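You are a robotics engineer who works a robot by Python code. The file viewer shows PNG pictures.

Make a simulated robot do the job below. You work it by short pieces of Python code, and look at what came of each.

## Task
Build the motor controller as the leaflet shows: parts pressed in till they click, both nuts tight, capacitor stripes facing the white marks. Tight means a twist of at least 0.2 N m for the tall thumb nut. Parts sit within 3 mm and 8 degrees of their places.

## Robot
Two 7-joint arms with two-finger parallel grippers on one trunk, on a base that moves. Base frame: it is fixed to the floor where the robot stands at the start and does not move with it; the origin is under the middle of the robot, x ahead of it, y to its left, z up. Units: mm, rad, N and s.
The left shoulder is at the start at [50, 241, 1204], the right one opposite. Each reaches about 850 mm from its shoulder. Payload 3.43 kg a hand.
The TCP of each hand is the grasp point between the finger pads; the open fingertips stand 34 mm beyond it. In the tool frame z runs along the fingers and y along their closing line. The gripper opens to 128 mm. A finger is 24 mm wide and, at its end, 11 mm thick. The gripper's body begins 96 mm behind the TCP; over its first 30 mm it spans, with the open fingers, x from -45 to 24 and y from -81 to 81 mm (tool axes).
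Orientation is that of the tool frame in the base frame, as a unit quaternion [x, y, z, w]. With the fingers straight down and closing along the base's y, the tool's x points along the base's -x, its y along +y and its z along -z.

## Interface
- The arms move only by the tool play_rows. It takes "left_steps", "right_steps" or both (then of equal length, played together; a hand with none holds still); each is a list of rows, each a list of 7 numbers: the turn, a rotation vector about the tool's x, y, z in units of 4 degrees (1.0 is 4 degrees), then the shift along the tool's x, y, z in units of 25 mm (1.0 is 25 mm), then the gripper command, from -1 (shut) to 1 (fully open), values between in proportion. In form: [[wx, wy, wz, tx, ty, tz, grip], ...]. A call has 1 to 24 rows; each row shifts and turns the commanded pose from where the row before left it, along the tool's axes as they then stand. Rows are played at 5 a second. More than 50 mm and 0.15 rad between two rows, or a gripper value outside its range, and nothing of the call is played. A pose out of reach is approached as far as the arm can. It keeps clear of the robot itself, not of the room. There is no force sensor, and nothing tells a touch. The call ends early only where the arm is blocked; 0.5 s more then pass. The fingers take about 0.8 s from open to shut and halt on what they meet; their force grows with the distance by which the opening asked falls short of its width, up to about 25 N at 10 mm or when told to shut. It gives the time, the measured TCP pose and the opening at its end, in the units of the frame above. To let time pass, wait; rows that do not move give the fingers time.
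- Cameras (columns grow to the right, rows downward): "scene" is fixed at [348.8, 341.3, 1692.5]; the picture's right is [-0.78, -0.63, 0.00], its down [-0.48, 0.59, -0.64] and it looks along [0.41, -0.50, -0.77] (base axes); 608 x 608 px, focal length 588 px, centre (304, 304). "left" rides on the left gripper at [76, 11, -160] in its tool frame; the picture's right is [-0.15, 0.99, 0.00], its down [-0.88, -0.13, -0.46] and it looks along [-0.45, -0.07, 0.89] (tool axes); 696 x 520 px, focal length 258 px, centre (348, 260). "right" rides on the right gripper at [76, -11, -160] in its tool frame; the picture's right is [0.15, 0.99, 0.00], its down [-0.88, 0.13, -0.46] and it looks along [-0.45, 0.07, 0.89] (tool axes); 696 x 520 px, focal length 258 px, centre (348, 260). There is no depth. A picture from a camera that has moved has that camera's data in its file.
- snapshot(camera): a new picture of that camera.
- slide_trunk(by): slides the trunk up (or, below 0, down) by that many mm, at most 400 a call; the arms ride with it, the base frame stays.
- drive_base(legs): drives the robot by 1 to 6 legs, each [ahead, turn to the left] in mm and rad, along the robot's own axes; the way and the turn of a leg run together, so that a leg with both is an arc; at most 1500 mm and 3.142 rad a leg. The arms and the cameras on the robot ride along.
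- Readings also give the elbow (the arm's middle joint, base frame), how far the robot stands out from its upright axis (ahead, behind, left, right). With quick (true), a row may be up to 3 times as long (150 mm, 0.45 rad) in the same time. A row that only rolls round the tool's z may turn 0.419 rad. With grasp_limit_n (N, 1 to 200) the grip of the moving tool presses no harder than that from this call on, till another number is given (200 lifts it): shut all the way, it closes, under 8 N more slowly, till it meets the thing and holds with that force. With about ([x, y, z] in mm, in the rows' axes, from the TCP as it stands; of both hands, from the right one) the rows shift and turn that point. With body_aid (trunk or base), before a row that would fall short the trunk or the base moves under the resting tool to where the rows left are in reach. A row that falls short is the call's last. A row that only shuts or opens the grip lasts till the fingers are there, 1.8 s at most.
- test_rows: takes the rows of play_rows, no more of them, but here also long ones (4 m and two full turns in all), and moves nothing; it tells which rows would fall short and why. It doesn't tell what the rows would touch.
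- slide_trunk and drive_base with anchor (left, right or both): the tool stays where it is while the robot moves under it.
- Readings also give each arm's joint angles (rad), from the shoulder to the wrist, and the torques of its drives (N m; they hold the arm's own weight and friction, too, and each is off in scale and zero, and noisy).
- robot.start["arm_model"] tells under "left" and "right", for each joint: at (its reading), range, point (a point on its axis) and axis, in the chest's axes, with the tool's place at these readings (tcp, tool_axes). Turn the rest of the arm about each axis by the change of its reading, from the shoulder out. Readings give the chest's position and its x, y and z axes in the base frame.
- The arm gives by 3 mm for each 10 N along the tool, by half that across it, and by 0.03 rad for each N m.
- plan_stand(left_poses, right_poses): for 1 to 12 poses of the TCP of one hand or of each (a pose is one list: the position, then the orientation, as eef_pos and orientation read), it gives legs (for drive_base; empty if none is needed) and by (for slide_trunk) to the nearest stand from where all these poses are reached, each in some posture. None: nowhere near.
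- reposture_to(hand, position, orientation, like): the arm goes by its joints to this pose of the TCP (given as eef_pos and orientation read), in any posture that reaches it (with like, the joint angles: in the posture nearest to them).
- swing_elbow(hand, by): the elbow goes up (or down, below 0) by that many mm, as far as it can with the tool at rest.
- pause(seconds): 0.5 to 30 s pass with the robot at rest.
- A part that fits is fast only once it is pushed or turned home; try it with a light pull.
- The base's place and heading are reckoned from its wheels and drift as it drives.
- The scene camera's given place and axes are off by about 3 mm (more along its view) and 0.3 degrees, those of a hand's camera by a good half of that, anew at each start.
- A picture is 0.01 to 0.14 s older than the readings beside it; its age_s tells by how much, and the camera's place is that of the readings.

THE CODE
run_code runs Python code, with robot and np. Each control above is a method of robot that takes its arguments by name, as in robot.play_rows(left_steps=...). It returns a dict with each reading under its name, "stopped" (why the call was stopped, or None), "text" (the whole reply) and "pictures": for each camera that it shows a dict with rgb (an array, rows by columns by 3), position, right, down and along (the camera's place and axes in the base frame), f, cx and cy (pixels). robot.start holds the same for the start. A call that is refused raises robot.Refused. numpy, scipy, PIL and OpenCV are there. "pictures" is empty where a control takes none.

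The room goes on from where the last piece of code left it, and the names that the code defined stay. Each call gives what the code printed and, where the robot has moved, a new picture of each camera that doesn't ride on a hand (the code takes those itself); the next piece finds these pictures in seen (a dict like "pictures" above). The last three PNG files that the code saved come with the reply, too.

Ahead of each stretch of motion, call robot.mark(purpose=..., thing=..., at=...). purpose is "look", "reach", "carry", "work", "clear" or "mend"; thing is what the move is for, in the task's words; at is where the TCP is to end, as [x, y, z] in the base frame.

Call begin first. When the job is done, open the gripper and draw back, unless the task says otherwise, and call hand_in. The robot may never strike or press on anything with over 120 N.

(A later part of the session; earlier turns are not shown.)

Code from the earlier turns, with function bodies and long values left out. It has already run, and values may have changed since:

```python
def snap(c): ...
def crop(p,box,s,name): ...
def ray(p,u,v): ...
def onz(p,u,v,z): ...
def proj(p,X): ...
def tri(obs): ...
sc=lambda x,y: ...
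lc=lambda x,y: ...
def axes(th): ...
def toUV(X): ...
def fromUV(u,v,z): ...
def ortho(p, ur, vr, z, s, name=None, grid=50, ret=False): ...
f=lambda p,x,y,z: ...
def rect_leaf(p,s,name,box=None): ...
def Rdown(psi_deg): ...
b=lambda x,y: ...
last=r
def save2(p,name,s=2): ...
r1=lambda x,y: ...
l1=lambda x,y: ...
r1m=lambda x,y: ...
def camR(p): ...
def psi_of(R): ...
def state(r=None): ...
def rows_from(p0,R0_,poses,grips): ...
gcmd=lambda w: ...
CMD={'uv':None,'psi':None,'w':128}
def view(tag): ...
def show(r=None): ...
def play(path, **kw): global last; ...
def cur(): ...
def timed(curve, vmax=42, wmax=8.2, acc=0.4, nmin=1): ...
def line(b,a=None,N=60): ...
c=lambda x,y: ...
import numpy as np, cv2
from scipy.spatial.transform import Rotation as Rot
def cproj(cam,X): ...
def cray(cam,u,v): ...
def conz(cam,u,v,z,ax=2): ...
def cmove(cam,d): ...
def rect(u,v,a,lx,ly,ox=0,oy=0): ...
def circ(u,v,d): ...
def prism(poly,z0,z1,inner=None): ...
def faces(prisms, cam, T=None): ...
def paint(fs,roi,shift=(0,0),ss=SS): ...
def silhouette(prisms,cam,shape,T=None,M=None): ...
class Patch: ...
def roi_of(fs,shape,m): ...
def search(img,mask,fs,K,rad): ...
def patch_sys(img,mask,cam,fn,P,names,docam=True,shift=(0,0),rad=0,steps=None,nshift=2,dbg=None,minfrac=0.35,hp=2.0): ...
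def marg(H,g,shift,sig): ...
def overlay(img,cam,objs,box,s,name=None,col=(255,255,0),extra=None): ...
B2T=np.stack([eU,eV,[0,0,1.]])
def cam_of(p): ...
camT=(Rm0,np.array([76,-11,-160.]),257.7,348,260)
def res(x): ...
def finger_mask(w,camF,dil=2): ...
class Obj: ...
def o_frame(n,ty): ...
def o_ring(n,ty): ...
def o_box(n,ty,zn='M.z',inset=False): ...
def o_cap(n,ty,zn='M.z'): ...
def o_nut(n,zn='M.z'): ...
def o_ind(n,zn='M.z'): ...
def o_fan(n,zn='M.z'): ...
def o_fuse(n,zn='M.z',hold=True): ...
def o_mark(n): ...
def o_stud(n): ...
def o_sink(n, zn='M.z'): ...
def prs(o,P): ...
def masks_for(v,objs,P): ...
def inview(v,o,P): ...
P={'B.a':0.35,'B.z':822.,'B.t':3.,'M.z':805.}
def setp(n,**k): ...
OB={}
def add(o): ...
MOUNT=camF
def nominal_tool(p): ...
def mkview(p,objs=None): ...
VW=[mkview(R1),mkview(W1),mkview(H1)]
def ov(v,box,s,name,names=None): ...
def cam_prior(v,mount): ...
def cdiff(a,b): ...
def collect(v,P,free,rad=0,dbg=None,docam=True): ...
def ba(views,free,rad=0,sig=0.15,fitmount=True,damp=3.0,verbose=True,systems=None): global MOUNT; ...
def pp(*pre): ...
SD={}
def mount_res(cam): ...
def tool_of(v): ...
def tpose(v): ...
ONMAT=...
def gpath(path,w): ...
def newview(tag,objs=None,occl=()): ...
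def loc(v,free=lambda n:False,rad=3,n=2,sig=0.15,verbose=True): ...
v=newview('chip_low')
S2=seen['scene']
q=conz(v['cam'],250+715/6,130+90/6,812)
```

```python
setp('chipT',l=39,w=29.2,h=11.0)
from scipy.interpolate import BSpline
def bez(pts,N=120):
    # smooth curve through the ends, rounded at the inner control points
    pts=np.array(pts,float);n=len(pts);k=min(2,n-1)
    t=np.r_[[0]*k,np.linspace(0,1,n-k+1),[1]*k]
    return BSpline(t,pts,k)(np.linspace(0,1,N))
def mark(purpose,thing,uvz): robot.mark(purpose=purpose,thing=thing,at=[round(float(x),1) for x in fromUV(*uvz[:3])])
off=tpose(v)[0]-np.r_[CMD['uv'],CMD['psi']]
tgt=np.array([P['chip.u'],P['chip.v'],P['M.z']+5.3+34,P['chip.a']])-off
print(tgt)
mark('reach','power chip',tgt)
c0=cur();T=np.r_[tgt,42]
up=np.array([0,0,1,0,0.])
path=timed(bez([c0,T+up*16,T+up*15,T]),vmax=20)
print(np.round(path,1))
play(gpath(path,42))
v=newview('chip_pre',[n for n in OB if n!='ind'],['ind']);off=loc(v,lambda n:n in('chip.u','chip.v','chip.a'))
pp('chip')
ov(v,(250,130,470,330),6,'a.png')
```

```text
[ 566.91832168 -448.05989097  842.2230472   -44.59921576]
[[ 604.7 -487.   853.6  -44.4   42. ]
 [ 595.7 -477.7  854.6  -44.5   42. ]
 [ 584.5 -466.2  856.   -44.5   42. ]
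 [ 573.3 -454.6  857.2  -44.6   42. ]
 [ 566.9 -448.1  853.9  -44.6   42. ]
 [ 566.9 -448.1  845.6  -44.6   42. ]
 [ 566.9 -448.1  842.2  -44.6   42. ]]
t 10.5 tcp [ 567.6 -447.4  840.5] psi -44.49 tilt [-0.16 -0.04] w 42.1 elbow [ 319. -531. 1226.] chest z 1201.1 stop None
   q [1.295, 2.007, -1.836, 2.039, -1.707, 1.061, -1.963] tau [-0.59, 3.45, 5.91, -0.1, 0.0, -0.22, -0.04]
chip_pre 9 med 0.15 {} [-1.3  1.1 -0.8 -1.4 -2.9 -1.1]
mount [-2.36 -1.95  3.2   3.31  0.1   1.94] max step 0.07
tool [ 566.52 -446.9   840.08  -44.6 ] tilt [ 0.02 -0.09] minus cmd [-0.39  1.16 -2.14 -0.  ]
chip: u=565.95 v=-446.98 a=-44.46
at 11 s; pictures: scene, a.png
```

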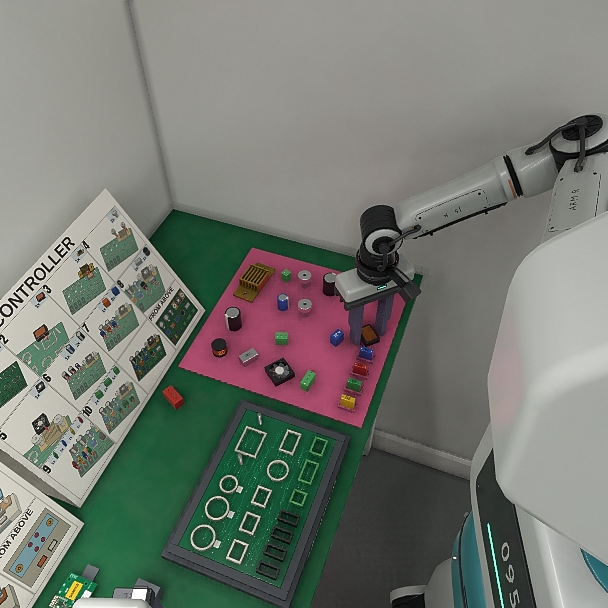

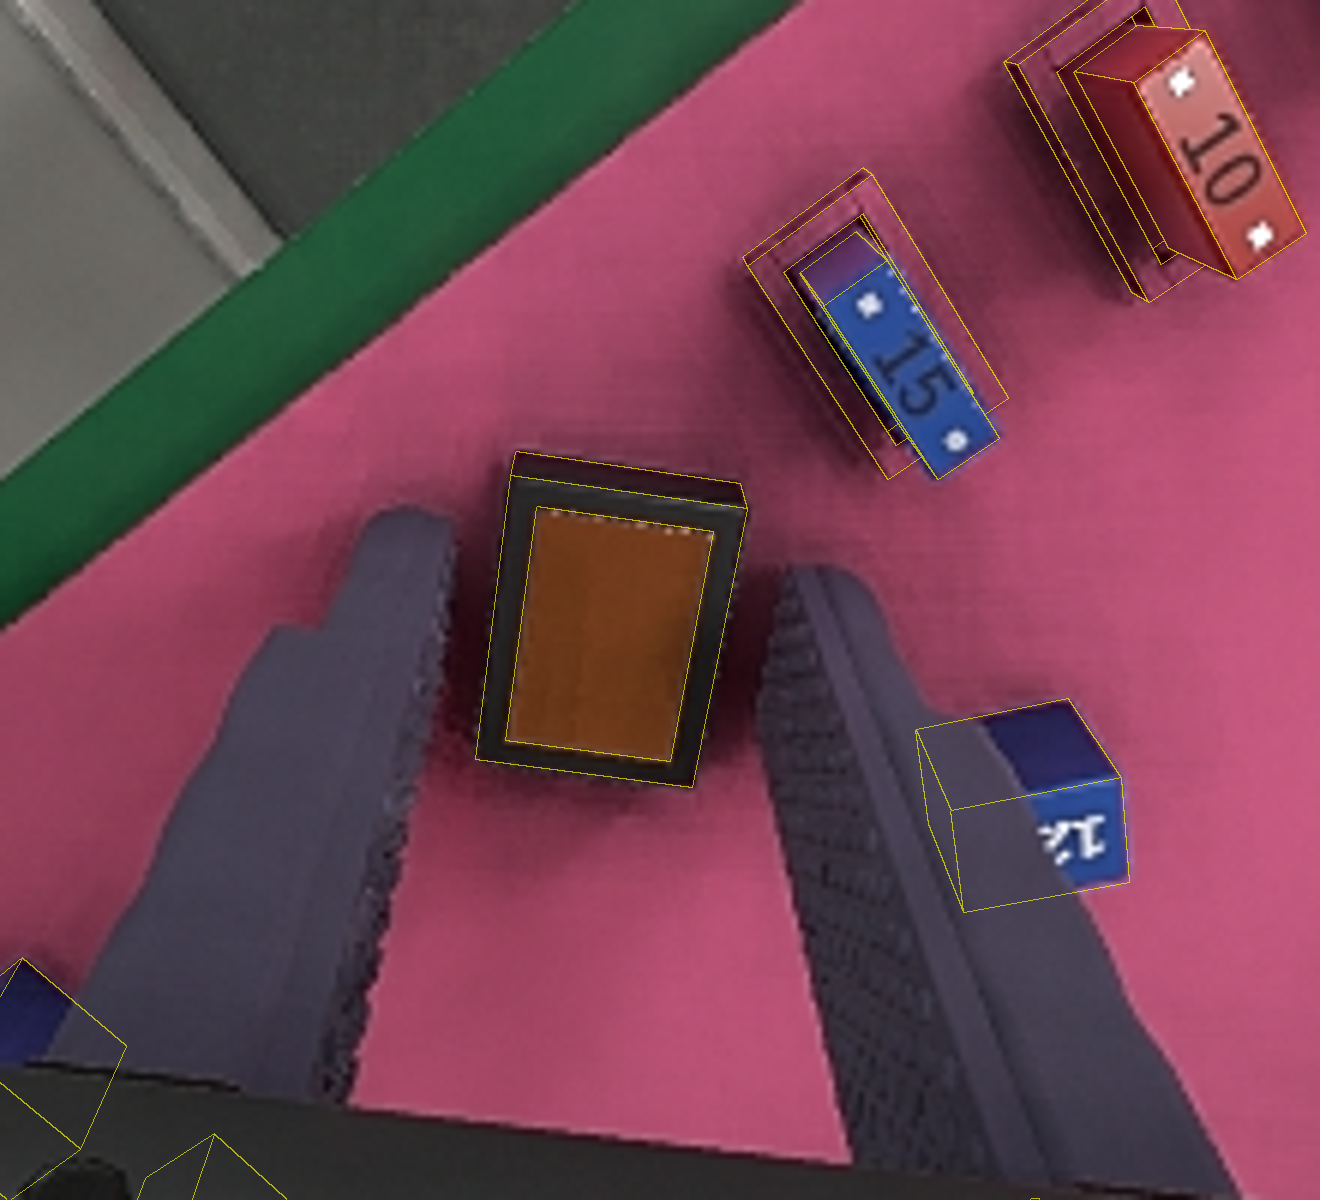

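```python
FL=np.diag([-1.,1,-1])
def handcam(): return (FL@MOUNT[0],FL@MOUNT[1])+camT[2:]
def rows_hold(w,n=1,**kw):
    c=cur();c[4]=w;return play([c.copy() for i in range(n)],**kw)
def held_obj(name,maker,z,a=0,u=0,v=0):
    n='h'+name;setp(n,u=u,v=v,a=a,z=z);o=maker(n,n+'.z');OB[n]=o;return o
def fit_held(vw,o,free=('u','v','a'),rad=2,occl=(),n=3,img=None):
    m=finger_mask(vw['p']['w'],MOUNT,1)
    if occl:
        M=np.zeros_like(m)
        for x in occl:
            pr,T=prs(OB[x],P);silhouette(pr,vw['cam'],m.shape,T,M)
        own=silhouette(o.fn(P),handcam(),m.shape)
        m=m|(cv2.dilate(M,np.ones((3,3),np.uint8))&(1-own))
    names=[o.name+'.'+k for k in free]
    for it in range(n):
        r=patch_sys(vw['img'],m,handcam(),o.fn,P,names,docam=False,rad=rad if it==0 else 0,minfrac=0.15)
        H,g=marg(r[0],r[1],r[2],0.02);d=np.linalg.solve(H+np.eye(len(names))*0.05,g)
        for k,x in zip(names,d): P[k]+=x
    print('held',o.name,{k:round(P[o.name+'.'+k],2) for k in 'uvza'},'sd',np.sqrt(np.diag(np.linalg.inv(H+np.eye(len(names))*0.05))).round(2),'noise %.1f'%r[3])
def to_hand(vw,X):
    Rt,tt=tool_of(vw);return FL@(Rt.T@(np.asarray(X)-tt))
rows_hold(0,1)
v=newview('chip_grip',[n for n in OB if n not in('ind','chip')],['ind','chip']);off=loc(v)
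hz=to_hand(v,[P['chip.u'],P['chip.v'],P['M.z']]);print(hz)
HO=held_obj('chip',lambda n,zn:o_box(n,'chipT',zn,True),hz[2])
fit_held(v,HO)
overlay(v['img'],handcam(),[HO.fn(P)],(300,180,410,290),10,'a.png')
```

```text
t 11.6 tcp [ 567.6 -447.5  840.5] psi -44.49 tilt [-0.16 -0.04] w 28.8 elbow [ 319. -531. 1226.] chest z 1201.1 stop None
   q [1.295, 2.007, -1.836, 2.039, -1.707, 1.061, -1.963] tau [-0.37, 3.57, 5.8, -0.3, -0.06, -0.17, -0.03]
chip_grip 9 med 0.15 {} [-1.3  1.3 -0.7 -2.1 -2.6 -0.8]
mount [-2.36 -1.95  3.2   3.31  0.1   1.94] 
tool [ 566.53 -446.95  840.22  -44.59] tilt [ 0.02 -0.14] minus cmd [-0.39  1.11 -2.    0.01]
[ -0.45939724  -0.3724941  -39.05136601]
held hchip {'u': np.float64(-0.31), 'v': np.float64(0.21), 'z': -39.05, 'a': np.float64(-0.07)} sd [0.05 0.05 0.18] noise 9.0
at 12 s; pictures: scene, a.png
```

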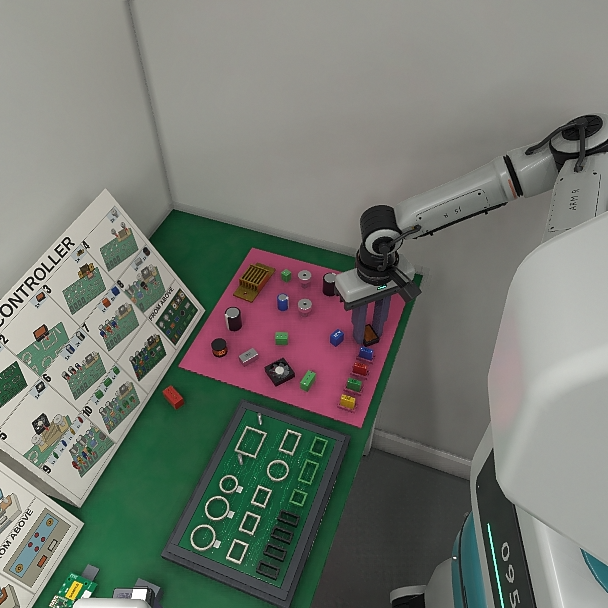

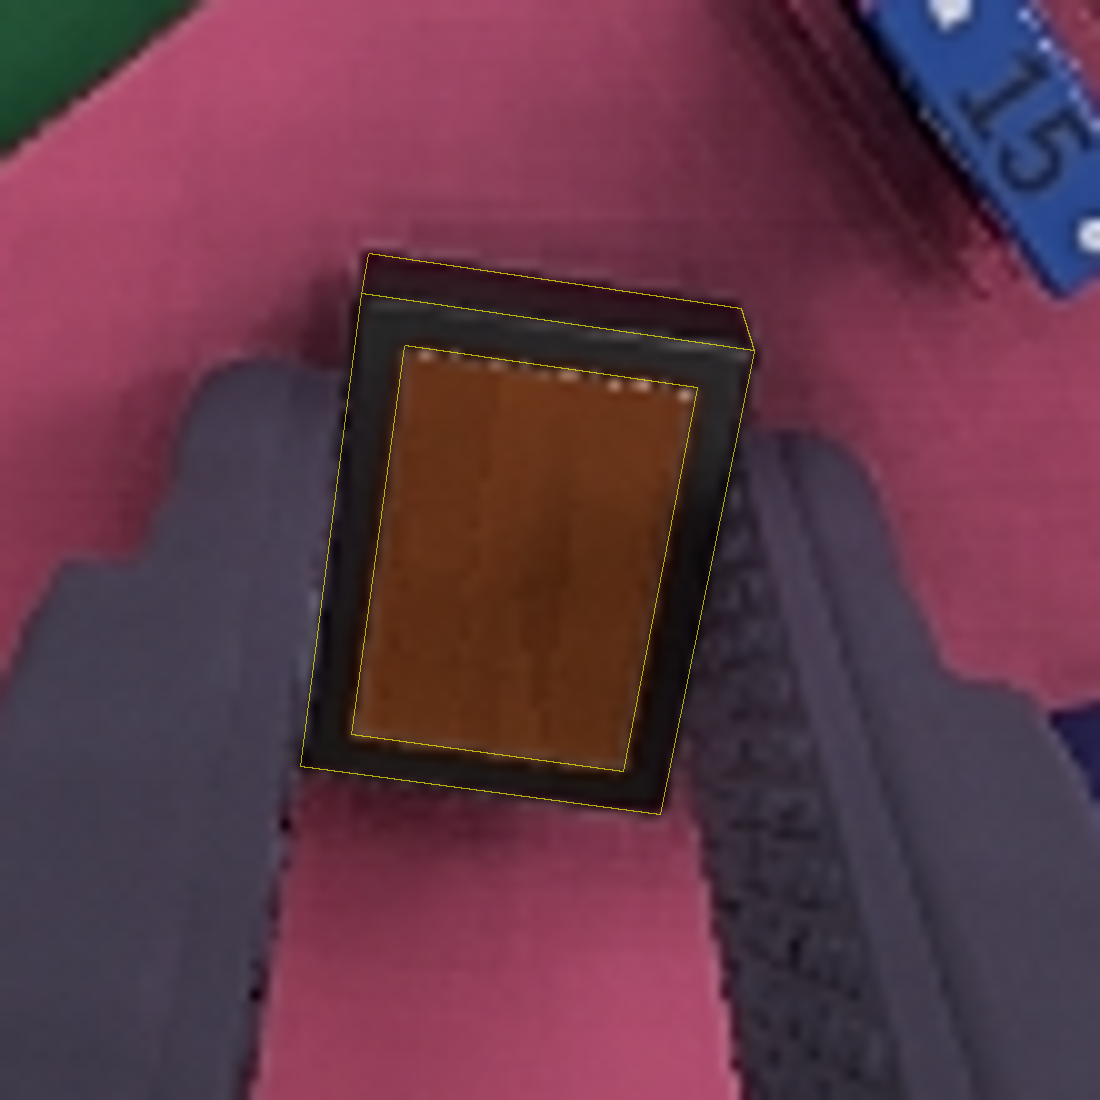

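```python
lib4=r'''
def sat(a,b):
    best=-1e9
    for p,q in ((a,b),(b,a)):
        e=np.roll(p,-1,0)-p;n=np.stack([e[:,1],-e[:,0]],1);n/=np.linalg.norm(n,axis=1)[:,None]
        best=max(best,((q@n.T).min(0)-(p*n).sum(1)).max())
    return best
def hand_prisms(w,held=None):
    o=[]
    for sy in (-1,1):
        o.append(('finger',rect(0,sy*(w/2+5.5),0,24,11),-34,10));o.append(('finger2',rect(0,sy*(w/2+9),0,25,18),9,96))
    o.append(('body',rect(10,0,0,75,185),92,170));o.append(('cam',rect(-80,-11,0,60,60),130,200))
    if held is not None:
        for pl,z0,z1,_ in held.fn(P): o.append(('held',pl,z0,z1))
    return o
def obstacles(skip=()):
    o=[]
    for n in LIVE:
        if n in skip or n.startswith('mk'): continue
        for pl,z0,z1,_ in prs(OB[n],P)[0]:
            if z1>z0: o.append((n,pl[::2] if len(pl)>8 else pl,z0,z1))
    o.append(('jig',rect(625,-94,0.45,200,275),790,P['B.z']+1))
    o.append(('wall',rect(600,-700,0,1400,100),0,2000))
    o.append(('redblock',rect(838,-195,0,45,45),790,822))
    for k in range(13): o.append(('leaflet',rect(880+k*11.5+100,-185,0,200,420),790,803+(k+1)*20))
    return [x+(x[1].mean(0),np.linalg.norm(x[1]-x[1].mean(0),axis=1).max()) for x in o]
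def clearance(path,held=None,skip=(),off=np.zeros(4),w=None,top=4,a0=None):
    ob=obstacles(skip);pts=np.array([cur() if a0 is None else a0]+list(path));res={}
    for i in range(len(pts)-1):
        m=int(np.linalg.norm(pts[i+1,:4]-pts[i,:4])/5)+1
        for s in np.arange(1,m+1)/m:
            x=pts[i]+(pts[i+1]-pts[i])*s;x=x+np.r_[off,0];c,sn=np.cos(np.radians(x[3])),np.sin(np.radians(x[3]))
            for hn,pl,z0,z1 in hand_prisms(w if w is not None else x[4],held):
                pl=pl@np.array([[c,sn],[-sn,c]])+x[:2];z0+=x[2];z1+=x[2];cc=pl.mean(0);rr=np.linalg.norm(pl-cc,axis=1).max()
                for n,q,a,b,qc,qr in ob:
                    dz=max(z0-b,a-z1)
                    if dz>25 or np.linalg.norm(cc-qc)-rr-qr>25: continue
                    d2=sat(pl,q);d=np.hypot(dz,d2) if dz>0 and d2>0 else max(dz,d2)
                    if d<res.get(n,(99,))[0]: res[n]=(round(float(d),1),hn,i)
    out=sorted(res.items(),key=lambda kv:kv[1][0])[:top];print('clear',out);return out[0][1][0] if out else 99
def arc(T,ztop,za=None,zb=None,w=None,a0=None,turn=(0.0,1.0)):
    # rise straight to za, cross at ztop, come down straight from zb
    a=cur() if a0 is None else np.array(a0,float);T=np.array(T,float)
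    za=max(a[2],a[2] if za is None else za);zb=max(T[2],T[2] if zb is None else zb)
    A=a.copy();A[2]=za;Bq=T.copy();Bq[2]=zb;D=Bq-A;L=np.linalg.norm(D[:2]);f=min(0.5,45/max(L,1))
    def at(s,z): x=A+D*s;x[2]=z;return x
    pts=[A,at(0,max(ztop,za)),at(f,max(ztop,za)),at(1-f,max(ztop,zb)),at(1,max(ztop,zb)),Bq]
    c=bez(pts,160)
    # spread the turn evenly over the crossing
    s=np.r_[0,np.cumsum(np.linalg.norm(np.diff(c[:,:3],axis=0),axis=1))];s/=max(s[-1],1e-9)
    c[:,3]=A[3]+D[3]*np.clip((s-turn[0])/(turn[1]-turn[0]),0,1)
    c=np.vstack([line(A,a,10),c,line(T,Bq,10)])
    c[:,4]=T[4] if w is None else w
    return c
def place_pose(hn,u,v,zbot,a):
    psi=a-P[hn+'.a'];c,s=np.cos(np.radians(psi)),np.sin(np.radians(psi))
    hu,hv=P[hn+'.u'],P[hn+'.v']
    return np.array([u-(c*hu-s*hv),v-(s*hu+c*hv),zbot-P[hn+'.z'],psi])
def part_pose(vw,hn):
    Rt,tt=tool_of(vw);X=tt+Rt@FL@np.array([P[hn+'.u'],P[hn+'.v'],P[hn+'.z']])
    return np.r_[X,tpose(vw)[0][3]+P[hn+'.a']]
def held_world(vw,o):
    Rt,tt=tool_of(vw);n='w'+o.name
    OB[n]=Obj(n,lambda P,T=(Rt@FL,tt):(o.fn(P),T),[]);return n
'''
open('vl4.py','w').write(lib4);exec(lib4)
SOCK=[n for n in OB if n[0]=='S' or n.startswith('mk') or n.startswith('stud')]
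LIVE=SOCK+[n for n in ONMAT if n!='chip']
T=place_pose('hchip',P['Schip.u'],P['Schip.v'],P['B.z']+3.3+6,-90+P['B.a'])-off
print(T)
path=timed(arc(np.r_[T,0],915,za=850,zb=885))
print(np.round(path,0))
clearance(path,HO,w=29,off=off)
print(play(path,test=True))
```

```text
[ 676.96567614 -162.24444604  869.46409668  -89.49534312]
[[ 567. -448.  859.  -46.    0.]
 [ 568. -445.  892.  -50.    0.]
 [ 578. -419.  915.  -54.    0.]
 [ 593. -380.  915.  -59.    0.]
 [ 608. -342.  915.  -64.    0.]
 [ 623. -303.  915.  -69.    0.]
 [ 637. -265.  915.  -74.    0.]
 [ 652. -226.  915.  -79.    0.]
 [ 667. -188.  915.  -84.    0.]
 [ 676. -164.  899.  -88.    0.]
 [ 677. -162.  878.  -89.    0.]
 [ 677. -162.  869.  -89.    0.]]
clear [('Schip', (6.0, 'held', 11)), ('jig', (8.3, 'held', 11)), ('fB', (13.6, 'finger', 0)), ('studR', (15.1, 'held', 9))]
every row is in reach
at 12 s; pictures: scene
```

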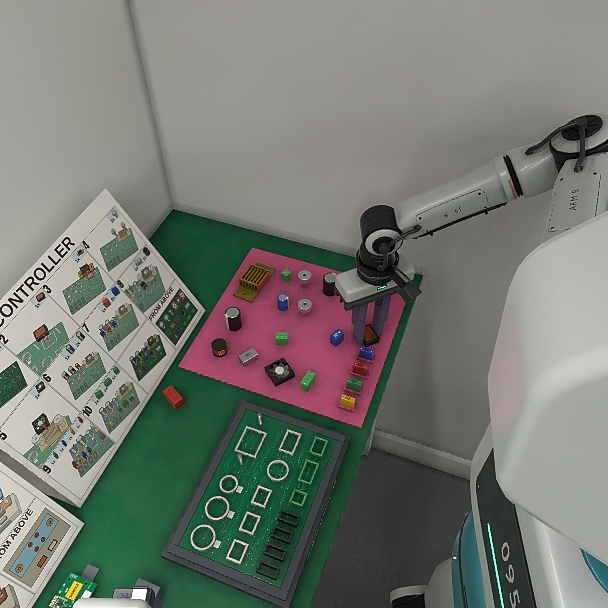

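```python
mark('carry','power chip',T-[0,0,9,0])
path=timed(arc(np.r_[T,0],915,za=850,zb=885),vmax=36,acc=0.3)
play(path)
def hover_view(tag,o,rad=3,free=lambda n:False):
    v=newview(tag,list(LIVE));wn=held_world(v,o);v['occl']=[]
    v['mask']=v['mask']|cv2.dilate(silhouette(o.fn(P),handcam(),v['mask'].shape),np.ones((5,5),np.uint8))
    off=loc(v,free,rad=rad);return v,off
v,off=hover_view('chip_over',HO)
fit_held(v,HO,occl=['Schip'])
print('part',part_pose(v,'hchip').round(2),'socket',P['Schip.u'],P['Schip.v'])
def ovh(v,o,box,s,name):
    objs=[OB[n].fn(P) for n in v['objs'] if inview(v,OB[n],P)]
    if o is not None: objs.append(OB[held_world(v,o)].fn(P))
    return overlay(v['img'],v['cam'],objs,box,s,name)
ovh(v,HO,(270,150,440,320),8,'a.png');save2(v['p'],'b.png')
```

```text
t 14.9 tcp [ 677.7 -161.2  869.4] psi -89.29 tilt [0.14 0.39] w 28.8 elbow [ 553. -430. 1167.] chest z 1203.4 stop None
   q [1.328, 1.141, -1.607, 1.972, -1.766, 1.367, -0.382] tau [11.77, 1.24, 5.94, -0.21, -0.07, -0.27, -0.1]
chip_over 15 med 0.15 {'studL': 1.3} [ 0.2  0.8 -0.4  0.1 -2.7 -0.3]
mount [-2.36 -1.95  3.2   3.31  0.1   1.94] 
tool [ 677.4  -160.48  868.57  -89.31] tilt [0.31 0.37] minus cmd [ 0.44  1.77 -0.9   0.18]
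held hchip {'u': np.float64(-0.29), 'v': np.float64(0.21), 'z': -39.05, 'a': np.float64(0.54)} sd [0.08 0.07 0.29] noise 12.0
part [ 677.82 -159.93  829.52  -88.77] socket 676.7810987179297 -160.81756351209742
at 15 s; pictures: scene, a.png, b.png
```

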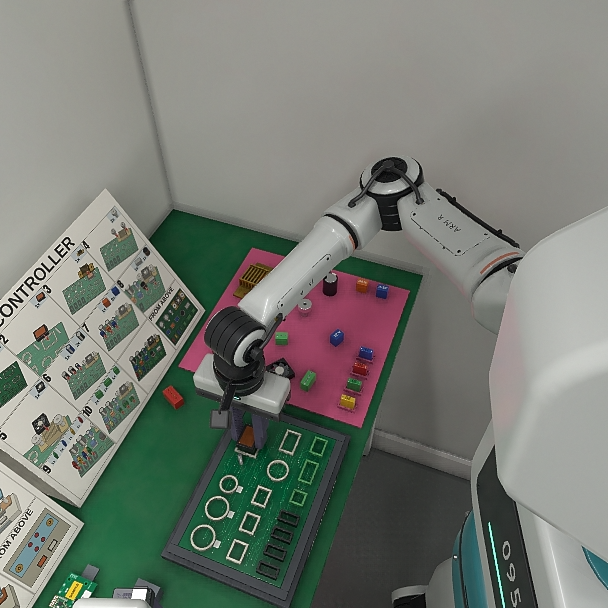

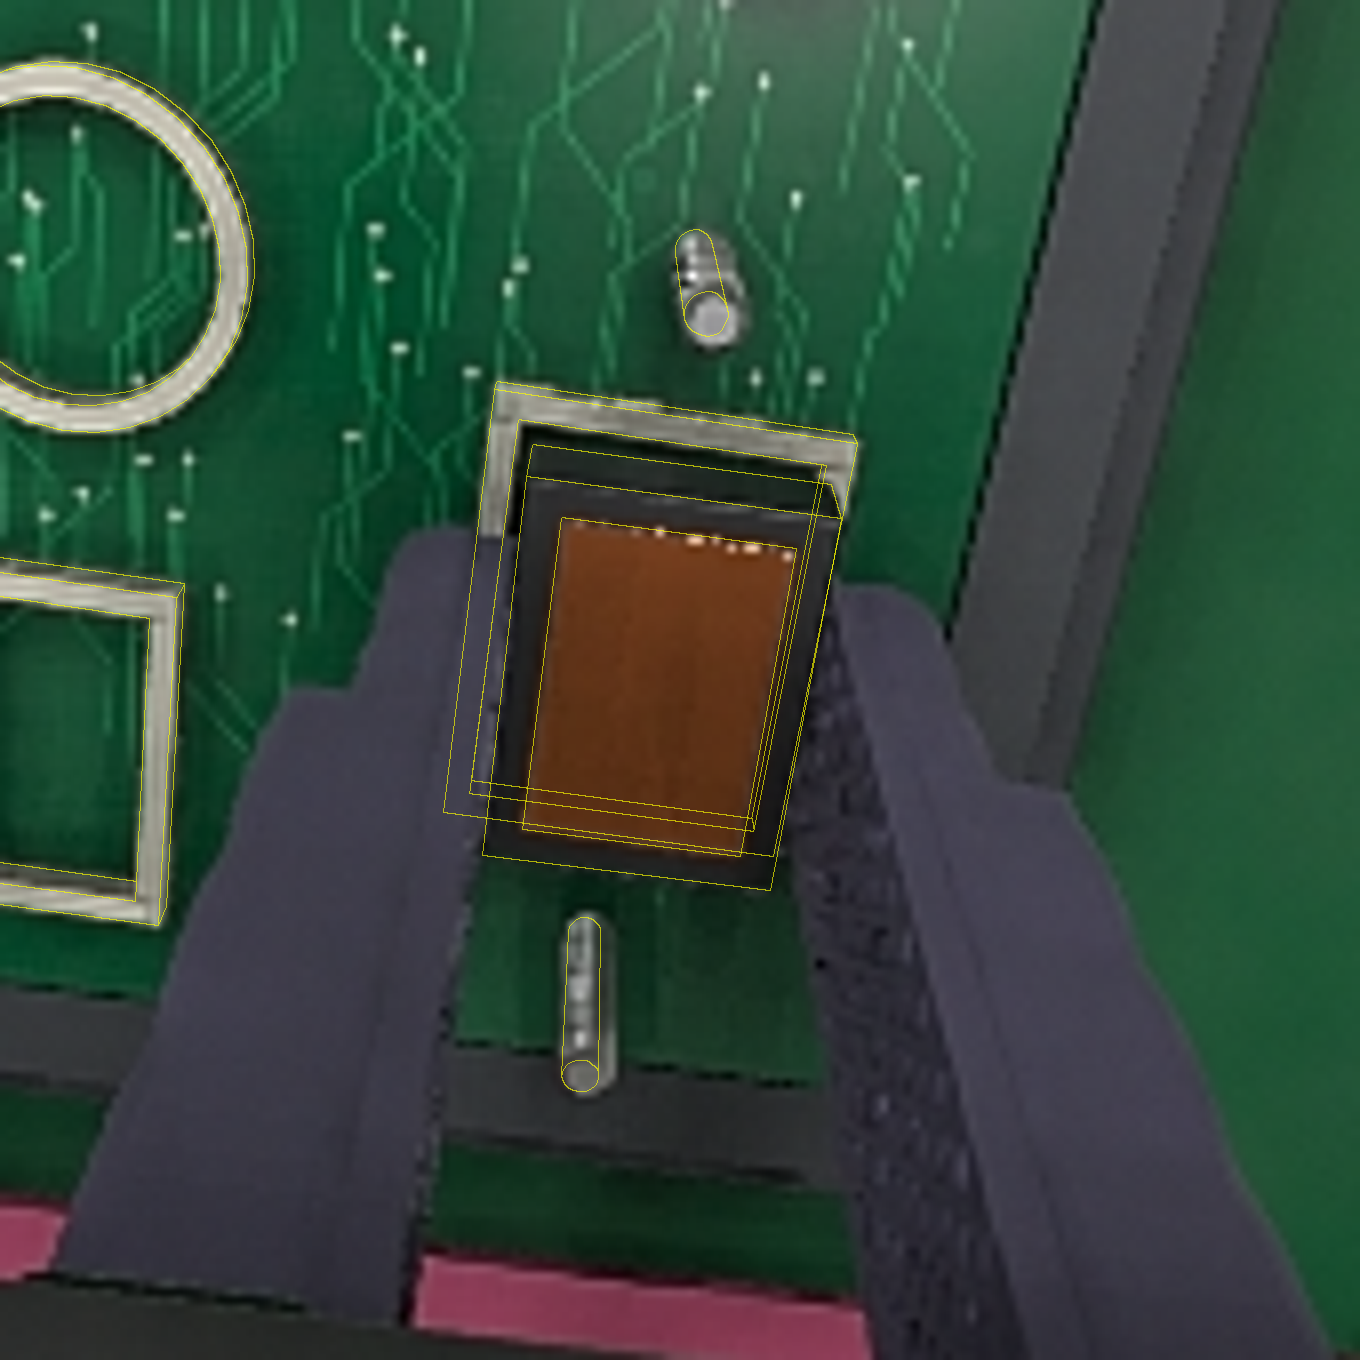

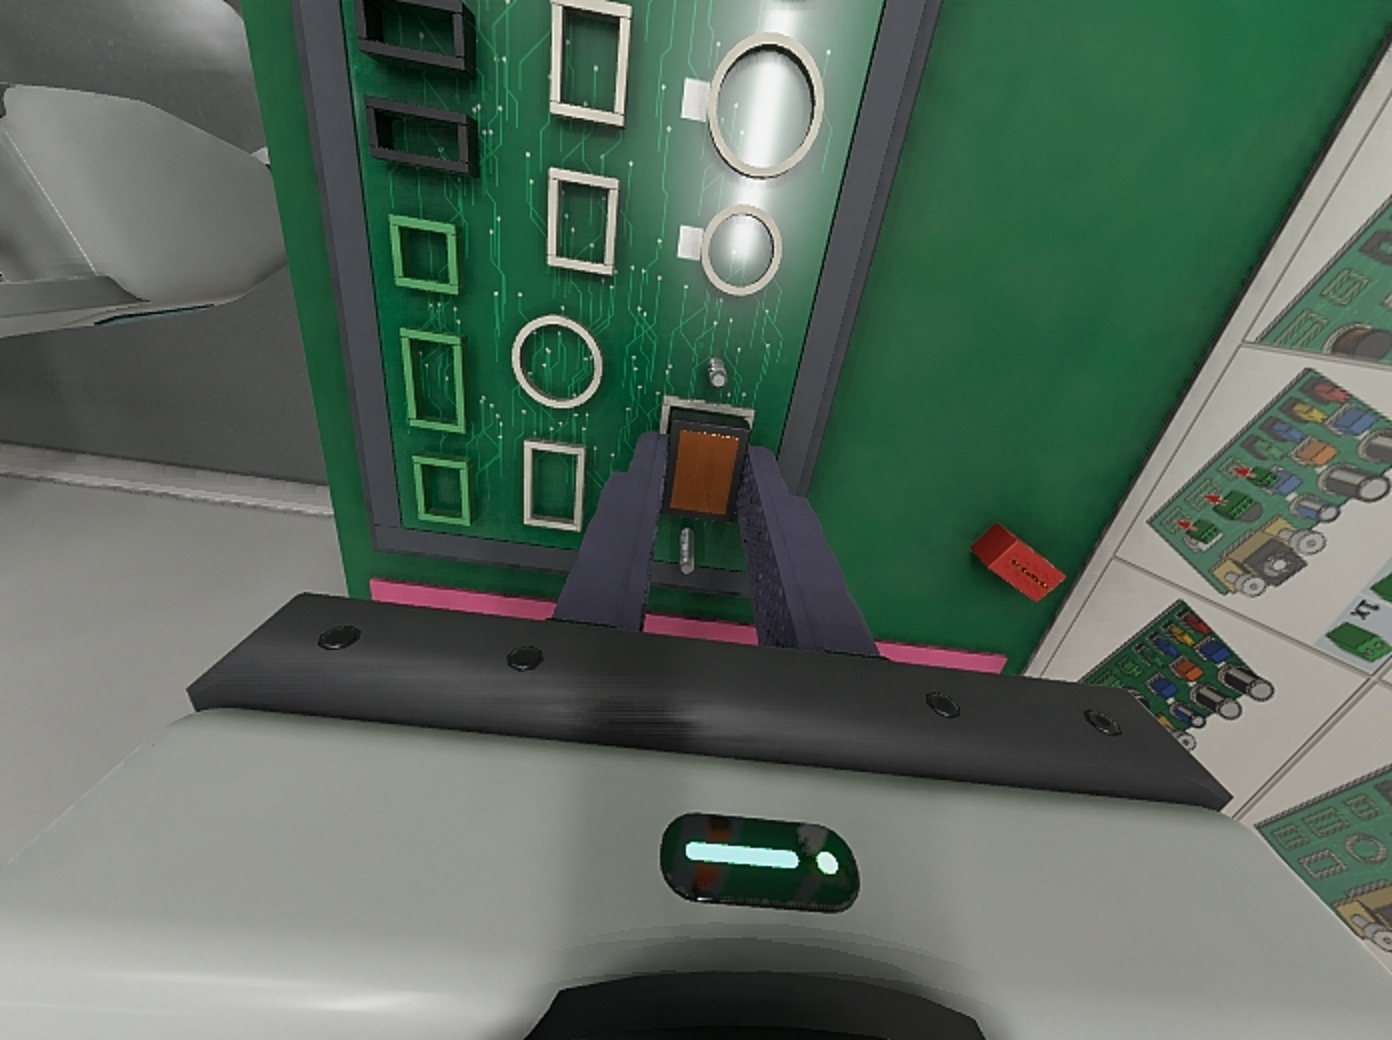

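```python
setp('stud',d=5,h=31);setp('studL',u=P['Schip.u']-0.3,v=P['Schip.v']+38);setp('studR',u=P['Schip.u']+0.3,v=P['Schip.v']-38)
for w_ in VW:
    if w_['tag'] in('chip_low','chip_pre','chip_grip'): w_['objs']=[n for n in w_['objs'] if n!='chip'];w_['occl']=['chip','ind']
BAV=[w_ for w_ in VW if w_['tag']!='chip_grip']
ba(BAV,lambda n:True,verbose=False);ba(BAV,lambda n:True)
pp('B','M','Schip','SchipT','studL','studR','stud')
setp('hchip',a=0.1)
pc=part_pose(v,'hchip');print(pc)
d=np.array([P['Schip.u'],P['Schip.v'],P['B.z'],-90+P['B.a']])-pc;print('delta',d)
ovh(v,None,(290,160,410,300),10,'a.png')
```

```text
R1 37 med 0.11 {} [ 0.1 -0.3  0.   0.6  0.6 -1.3]
way1 33 med 0.11 {'studR': 0.6} [-0.2 -0.3  0.2  1.1 -0.5  0.2]
chip_hover 12 med 0.07 {} [ 0.5  0.1  0.2 -0.5  3.1  0.6]
S0 39 med 0.10 {} [-1.8  1.6  3.6 -0.1 -1.2  3.2]
L1 25 med 0.13 {} [ 0.8 -0.3 -0.6  0.4  5.1 -1.5]
chip_low 9 med 0.08 {} [ 0.4 -0.1 -0.2 -1.5  1.3  0.5]
chip_pre 8 med 0.09 {} [-0.7  0.7 -0.4 -0.6 -1.5 -0.2]
chip_over 15 med 0.05 {} [ 0.1 -0.   0.1  1.3 -2.6 -1. ]
mount [-2.24 -2.37  3.22  1.55 -0.43  1.22] max step 0.60
B: a=0.42 z=819.75 t=2.70 | M: z=801.95 | Schip: u=676.75 v=-161.18 | SchipT: li=31.16 wi=41.11 h=3.10 | studL: u=676.13 v=-122.83 | studR: u=676.75 v=-198.56 | stud: d=4.54 h=30.08
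[ 677.65198692 -160.49646962  829.95902951  -89.25010571]
delta [ -0.89959775  -0.68542406 -10.21085178  -0.33453345]
at 15 s; pictures: a.png
```

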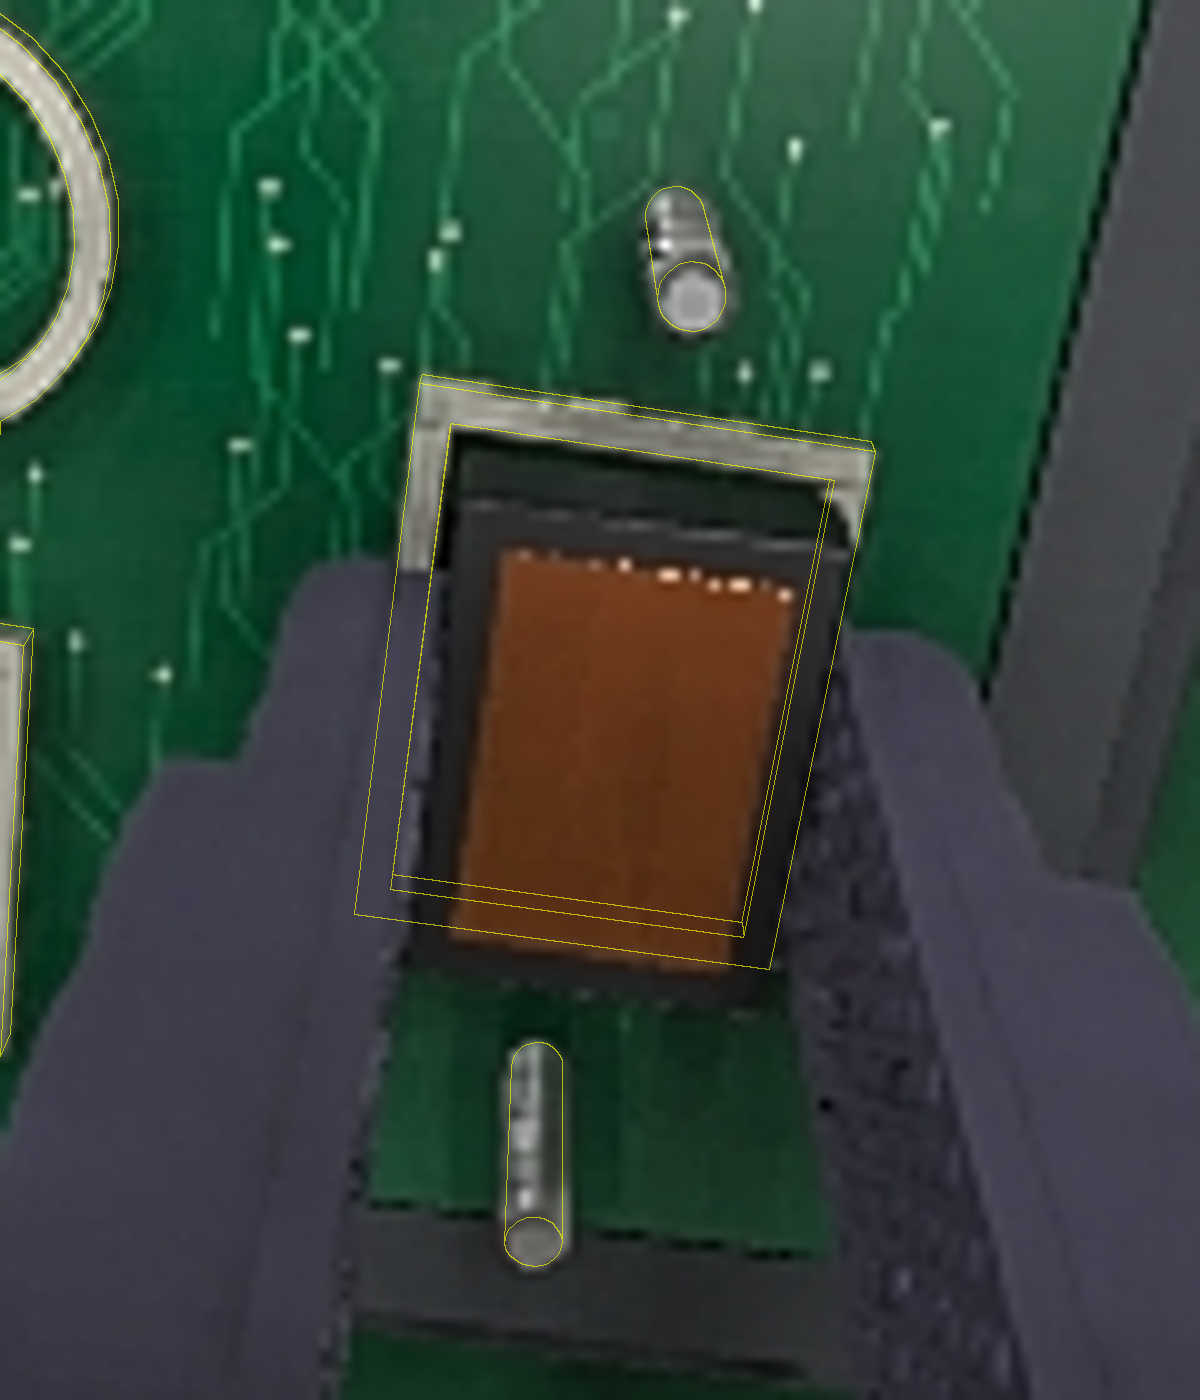

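```python
vg=[w_ for w_ in VW if w_['tag']=='chip_grip'][0];loc(vg,rad=0)
setp('hchip',z=to_hand(vg,[P['chip.u'],P['chip.v'],P['M.z']])[2]);fit_held(vg,HO,rad=0)
pc=part_pose(v,'hchip');d=np.array([P['Schip.u'],P['Schip.v'],P['B.z'],-90+P['B.a']])-pc;print('delta',d)
c0=cur();T=c0+np.r_[d,0]
p1=T.copy();p1[2]=c0[2]-2
p2=T.copy();p2[2]=c0[2]-5.5
p3=T.copy();p3[2]=c0[2]-8.5
play([p1,p2,p3,T])
v,off=hover_view('chip_in',HO,rad=2)
fit_held(v,HO,occl=['Schip'],free=('u','v'))
print('part',part_pose(v,'hchip').round(2),'socket',P['Schip.u'],P['Schip.v'],P['B.z'])
ovh(v,HO,(290,160,410,300),10,'a.png');crop(v['p'],(290,160,410,300),10,'b.png')
```

```text
chip_grip 9 med 0.14 {} [-0.8  0.9 -0.3 -1.8 -1.5  0.1]
mount [-2.24 -2.37  3.22  1.55 -0.43  1.22] 
tool [ 566.89 -447.2   840.53  -44.54] tilt [-0.05 -0.12] minus cmd [-0.03  0.86 -1.69  0.06]
held hchip {'u': np.float64(-0.51), 'v': np.float64(0.15), 'z': -38.59, 'a': np.float64(0.09)} sd [0.04 0.05 0.18] noise 8.9
delta [ -0.83788965  -0.9024135  -10.67804453  -0.32461022]
t 16.0 tcp [ 676.9 -162.8  858.5] psi -89.61 tilt [0. 0.] w 28.8 elbow [ 553. -429. 1166.] chest z 1203.5 stop None
   q [1.309, 1.134, -1.618, 1.962, -1.785, 1.351, -0.374] tau [10.89, 1.29, 5.41, -0.45, 0.02, -0.23, -0.13]
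chip_in 15 med 0.10 {} [-0.5  0.2 -0.  -0.  -0.9  0. ]
mount [-2.24 -2.37  3.22  1.55 -0.43  1.22] 
tool [ 676.22 -162.45  858.59  -89.71] tilt [-0.    0.09] minus cmd [ 0.1   0.7  -0.19  0.11]
held hchip {'u': np.float64(-0.4), 'v': np.float64(0.13), 'z': -38.59, 'a': np.float64(0.09)} sd [0.08 0.06] noise 12.8
part [ 676.36 -161.99  820.01  -89.62] socket 676.7523891730393 -161.18189368119482 819.7481777275194
at 16 s; pictures: scene, a.png, b.png
```

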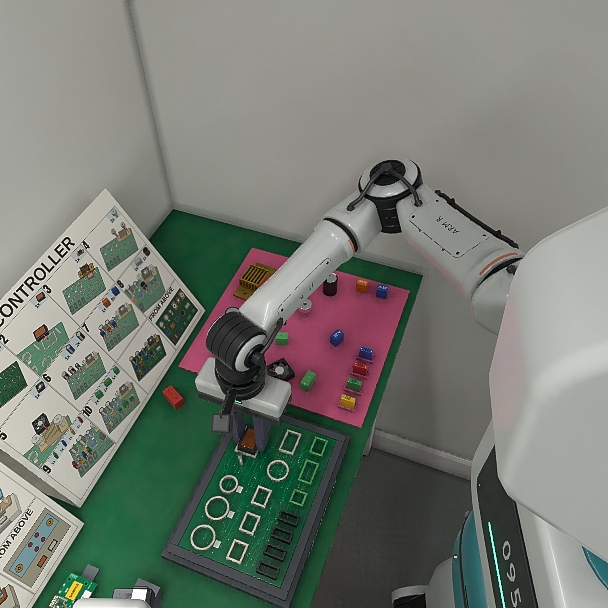

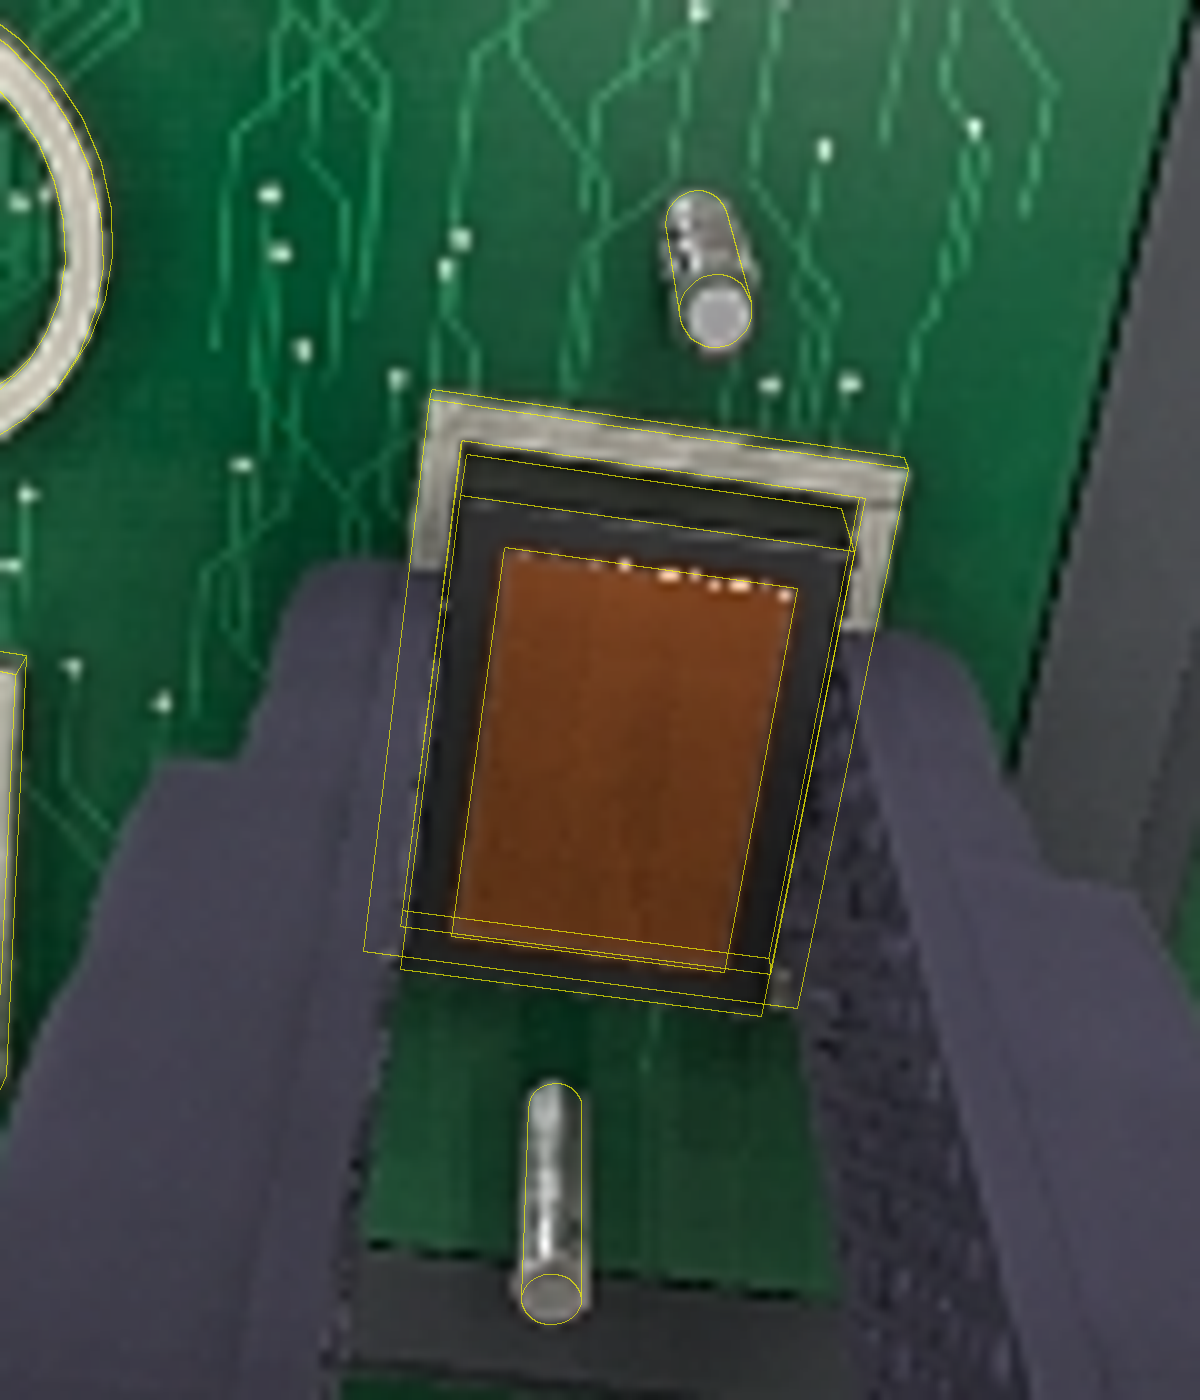

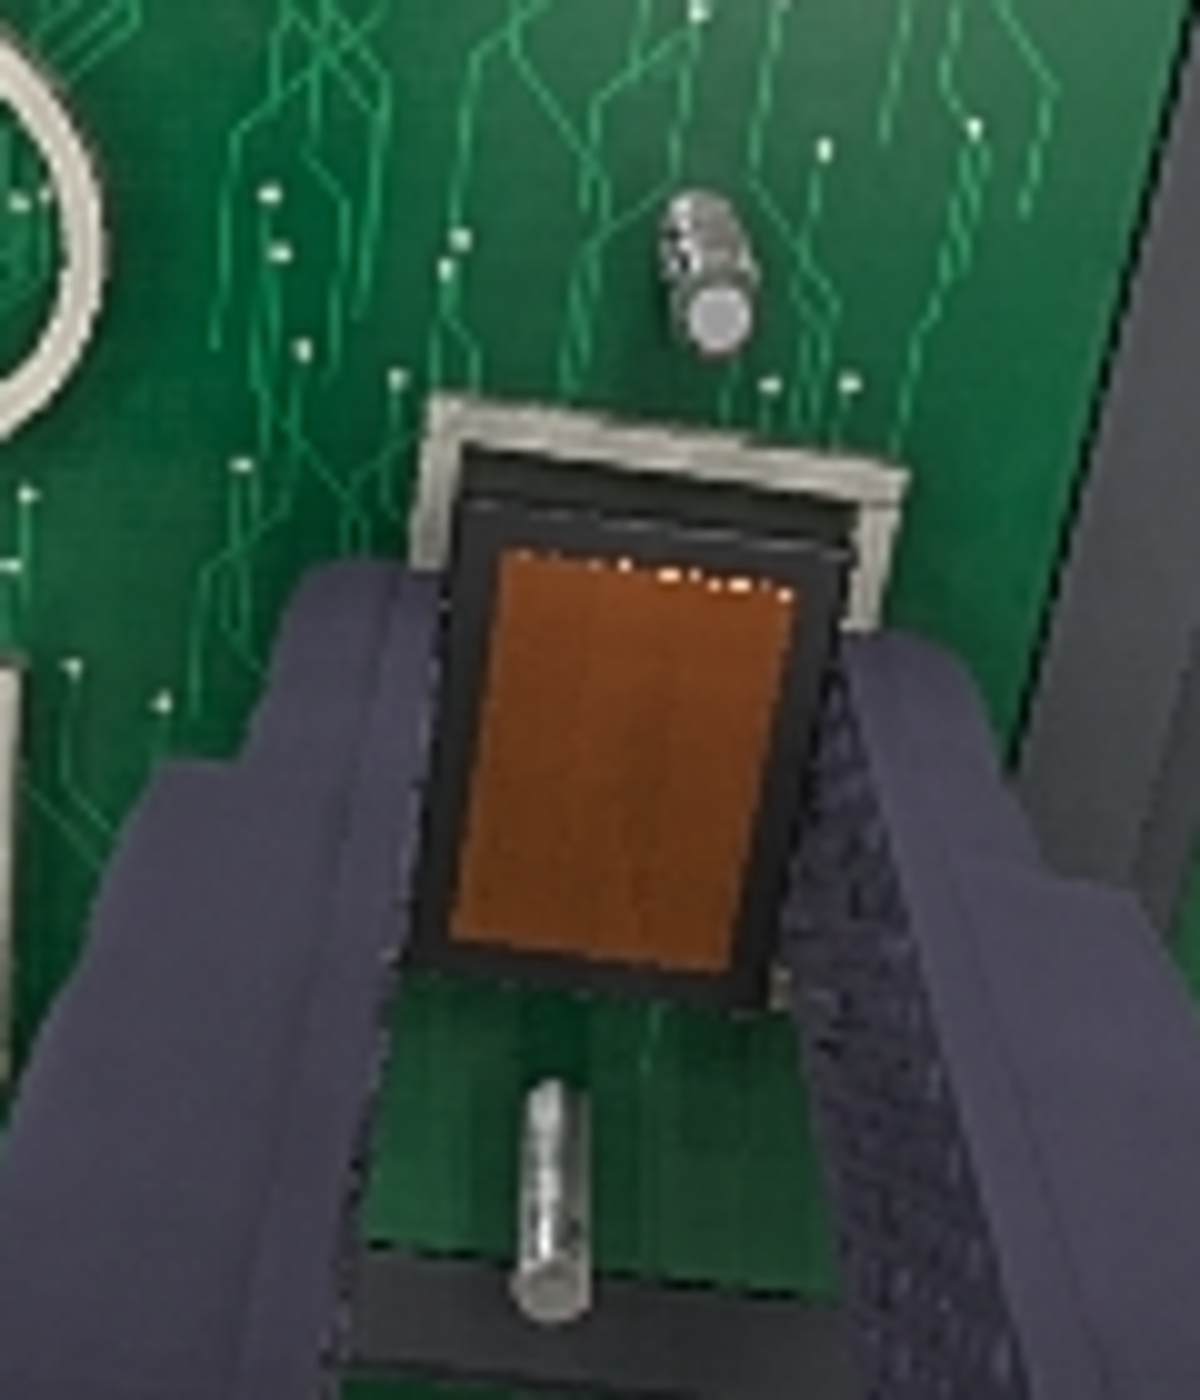

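```python
AM=robot.start['arm_model']['right']
def fk(q):
    R=np.eye(3);t=np.zeros(3);ax=[];pt=[]
    for i in range(7):
        a=R@np.array(AM['axis'][i]);p=R@np.array(AM['point'][i])+t;ax.append(a);pt.append(p)
        Ri=Rot.from_rotvec(a*(q[i]-AM['at'][i])).as_matrix();R=Ri@R;t=Ri@(t-p)+p
    tcp=R@np.array(AM['tcp'])+t
    J=np.array([np.r_[np.cross(a,tcp-p)/1000,a] for a,p in zip(ax,pt)]).T
    return tcp,R@np.array(AM['tool_axes']).T,J,pt
C2T=B2T@np.array(last['chest axes']).T
def force(ref,r=None):
    r=r or last
    J=fk(r['right_joint angles'])[2];dt=np.array(r['right_joint torques'])-np.array(ref['right_joint torques'])
    W=1/np.array([0.6,0.6,0.4,0.4,0.1,0.1,0.05])
    A=np.vstack([J.T*W[:,None],np.diag([0.01,0.01,0.001,5,5,1])]);x=np.linalg.lstsq(A,np.r_[dt*W,np.zeros(6)],rcond=None)[0]
    print('force on part (U,V,Z)',(C2T@x[:3]).round(1),'torque',(C2T@x[3:]).round(2));return C2T@x[:3]
ref=last;Tseat=cur()
mark('work','power chip',Tseat)
dz=lambda z,w=0,T=None:np.r_[(Tseat if T is None else T)[:4]+[0,0,z,0],w]
play([dz(-2),dz(-4),dz(-6),dz(-6)])
force(ref)
v,off=hover_view('chip_press',HO,rad=2)
fit_held(v,HO,occl=['Schip'],free=('u','v'))
print('part',part_pose(v,'hchip').round(2))
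crop(v['p'],(290,160,410,300),10,'b.png')
```

```text
t 16.9 tcp [ 677.  -162.7  858.4] psi -89.61 tilt [0. 0.] w 28.8 elbow [ 555. -426. 1165.] chest z 1204.1 stop None
   q [1.306, 1.133, -1.616, 1.957, -1.785, 1.351, -0.377] tau [6.13, 0.33, 1.8, -0.79, -0.39, -1.12, -0.02]
force on part (U,V,Z) [  2.    3.1 -16.5] torque [-0.04 -0.2  -0.1 ]
chip_press 15 med 0.08 {} [-0.6  0.1  0.1 -0.2 -1.4 -0.1]
mount [-2.24 -2.37  3.22  1.55 -0.43  1.22] 
tool [ 676.19 -162.43  858.6   -89.71] tilt [0.04 0.05] minus cmd [0.06 0.72 5.81 0.11]
held hchip {'u': np.float64(-0.39), 'v': np.float64(0.12), 'z': -38.59, 'a': np.float64(0.09)} sd [0.08 0.06] noise 12.7
part [ 676.33 -162.01  820.02  -89.62]
at 17 s; pictures: scene, b.png
```

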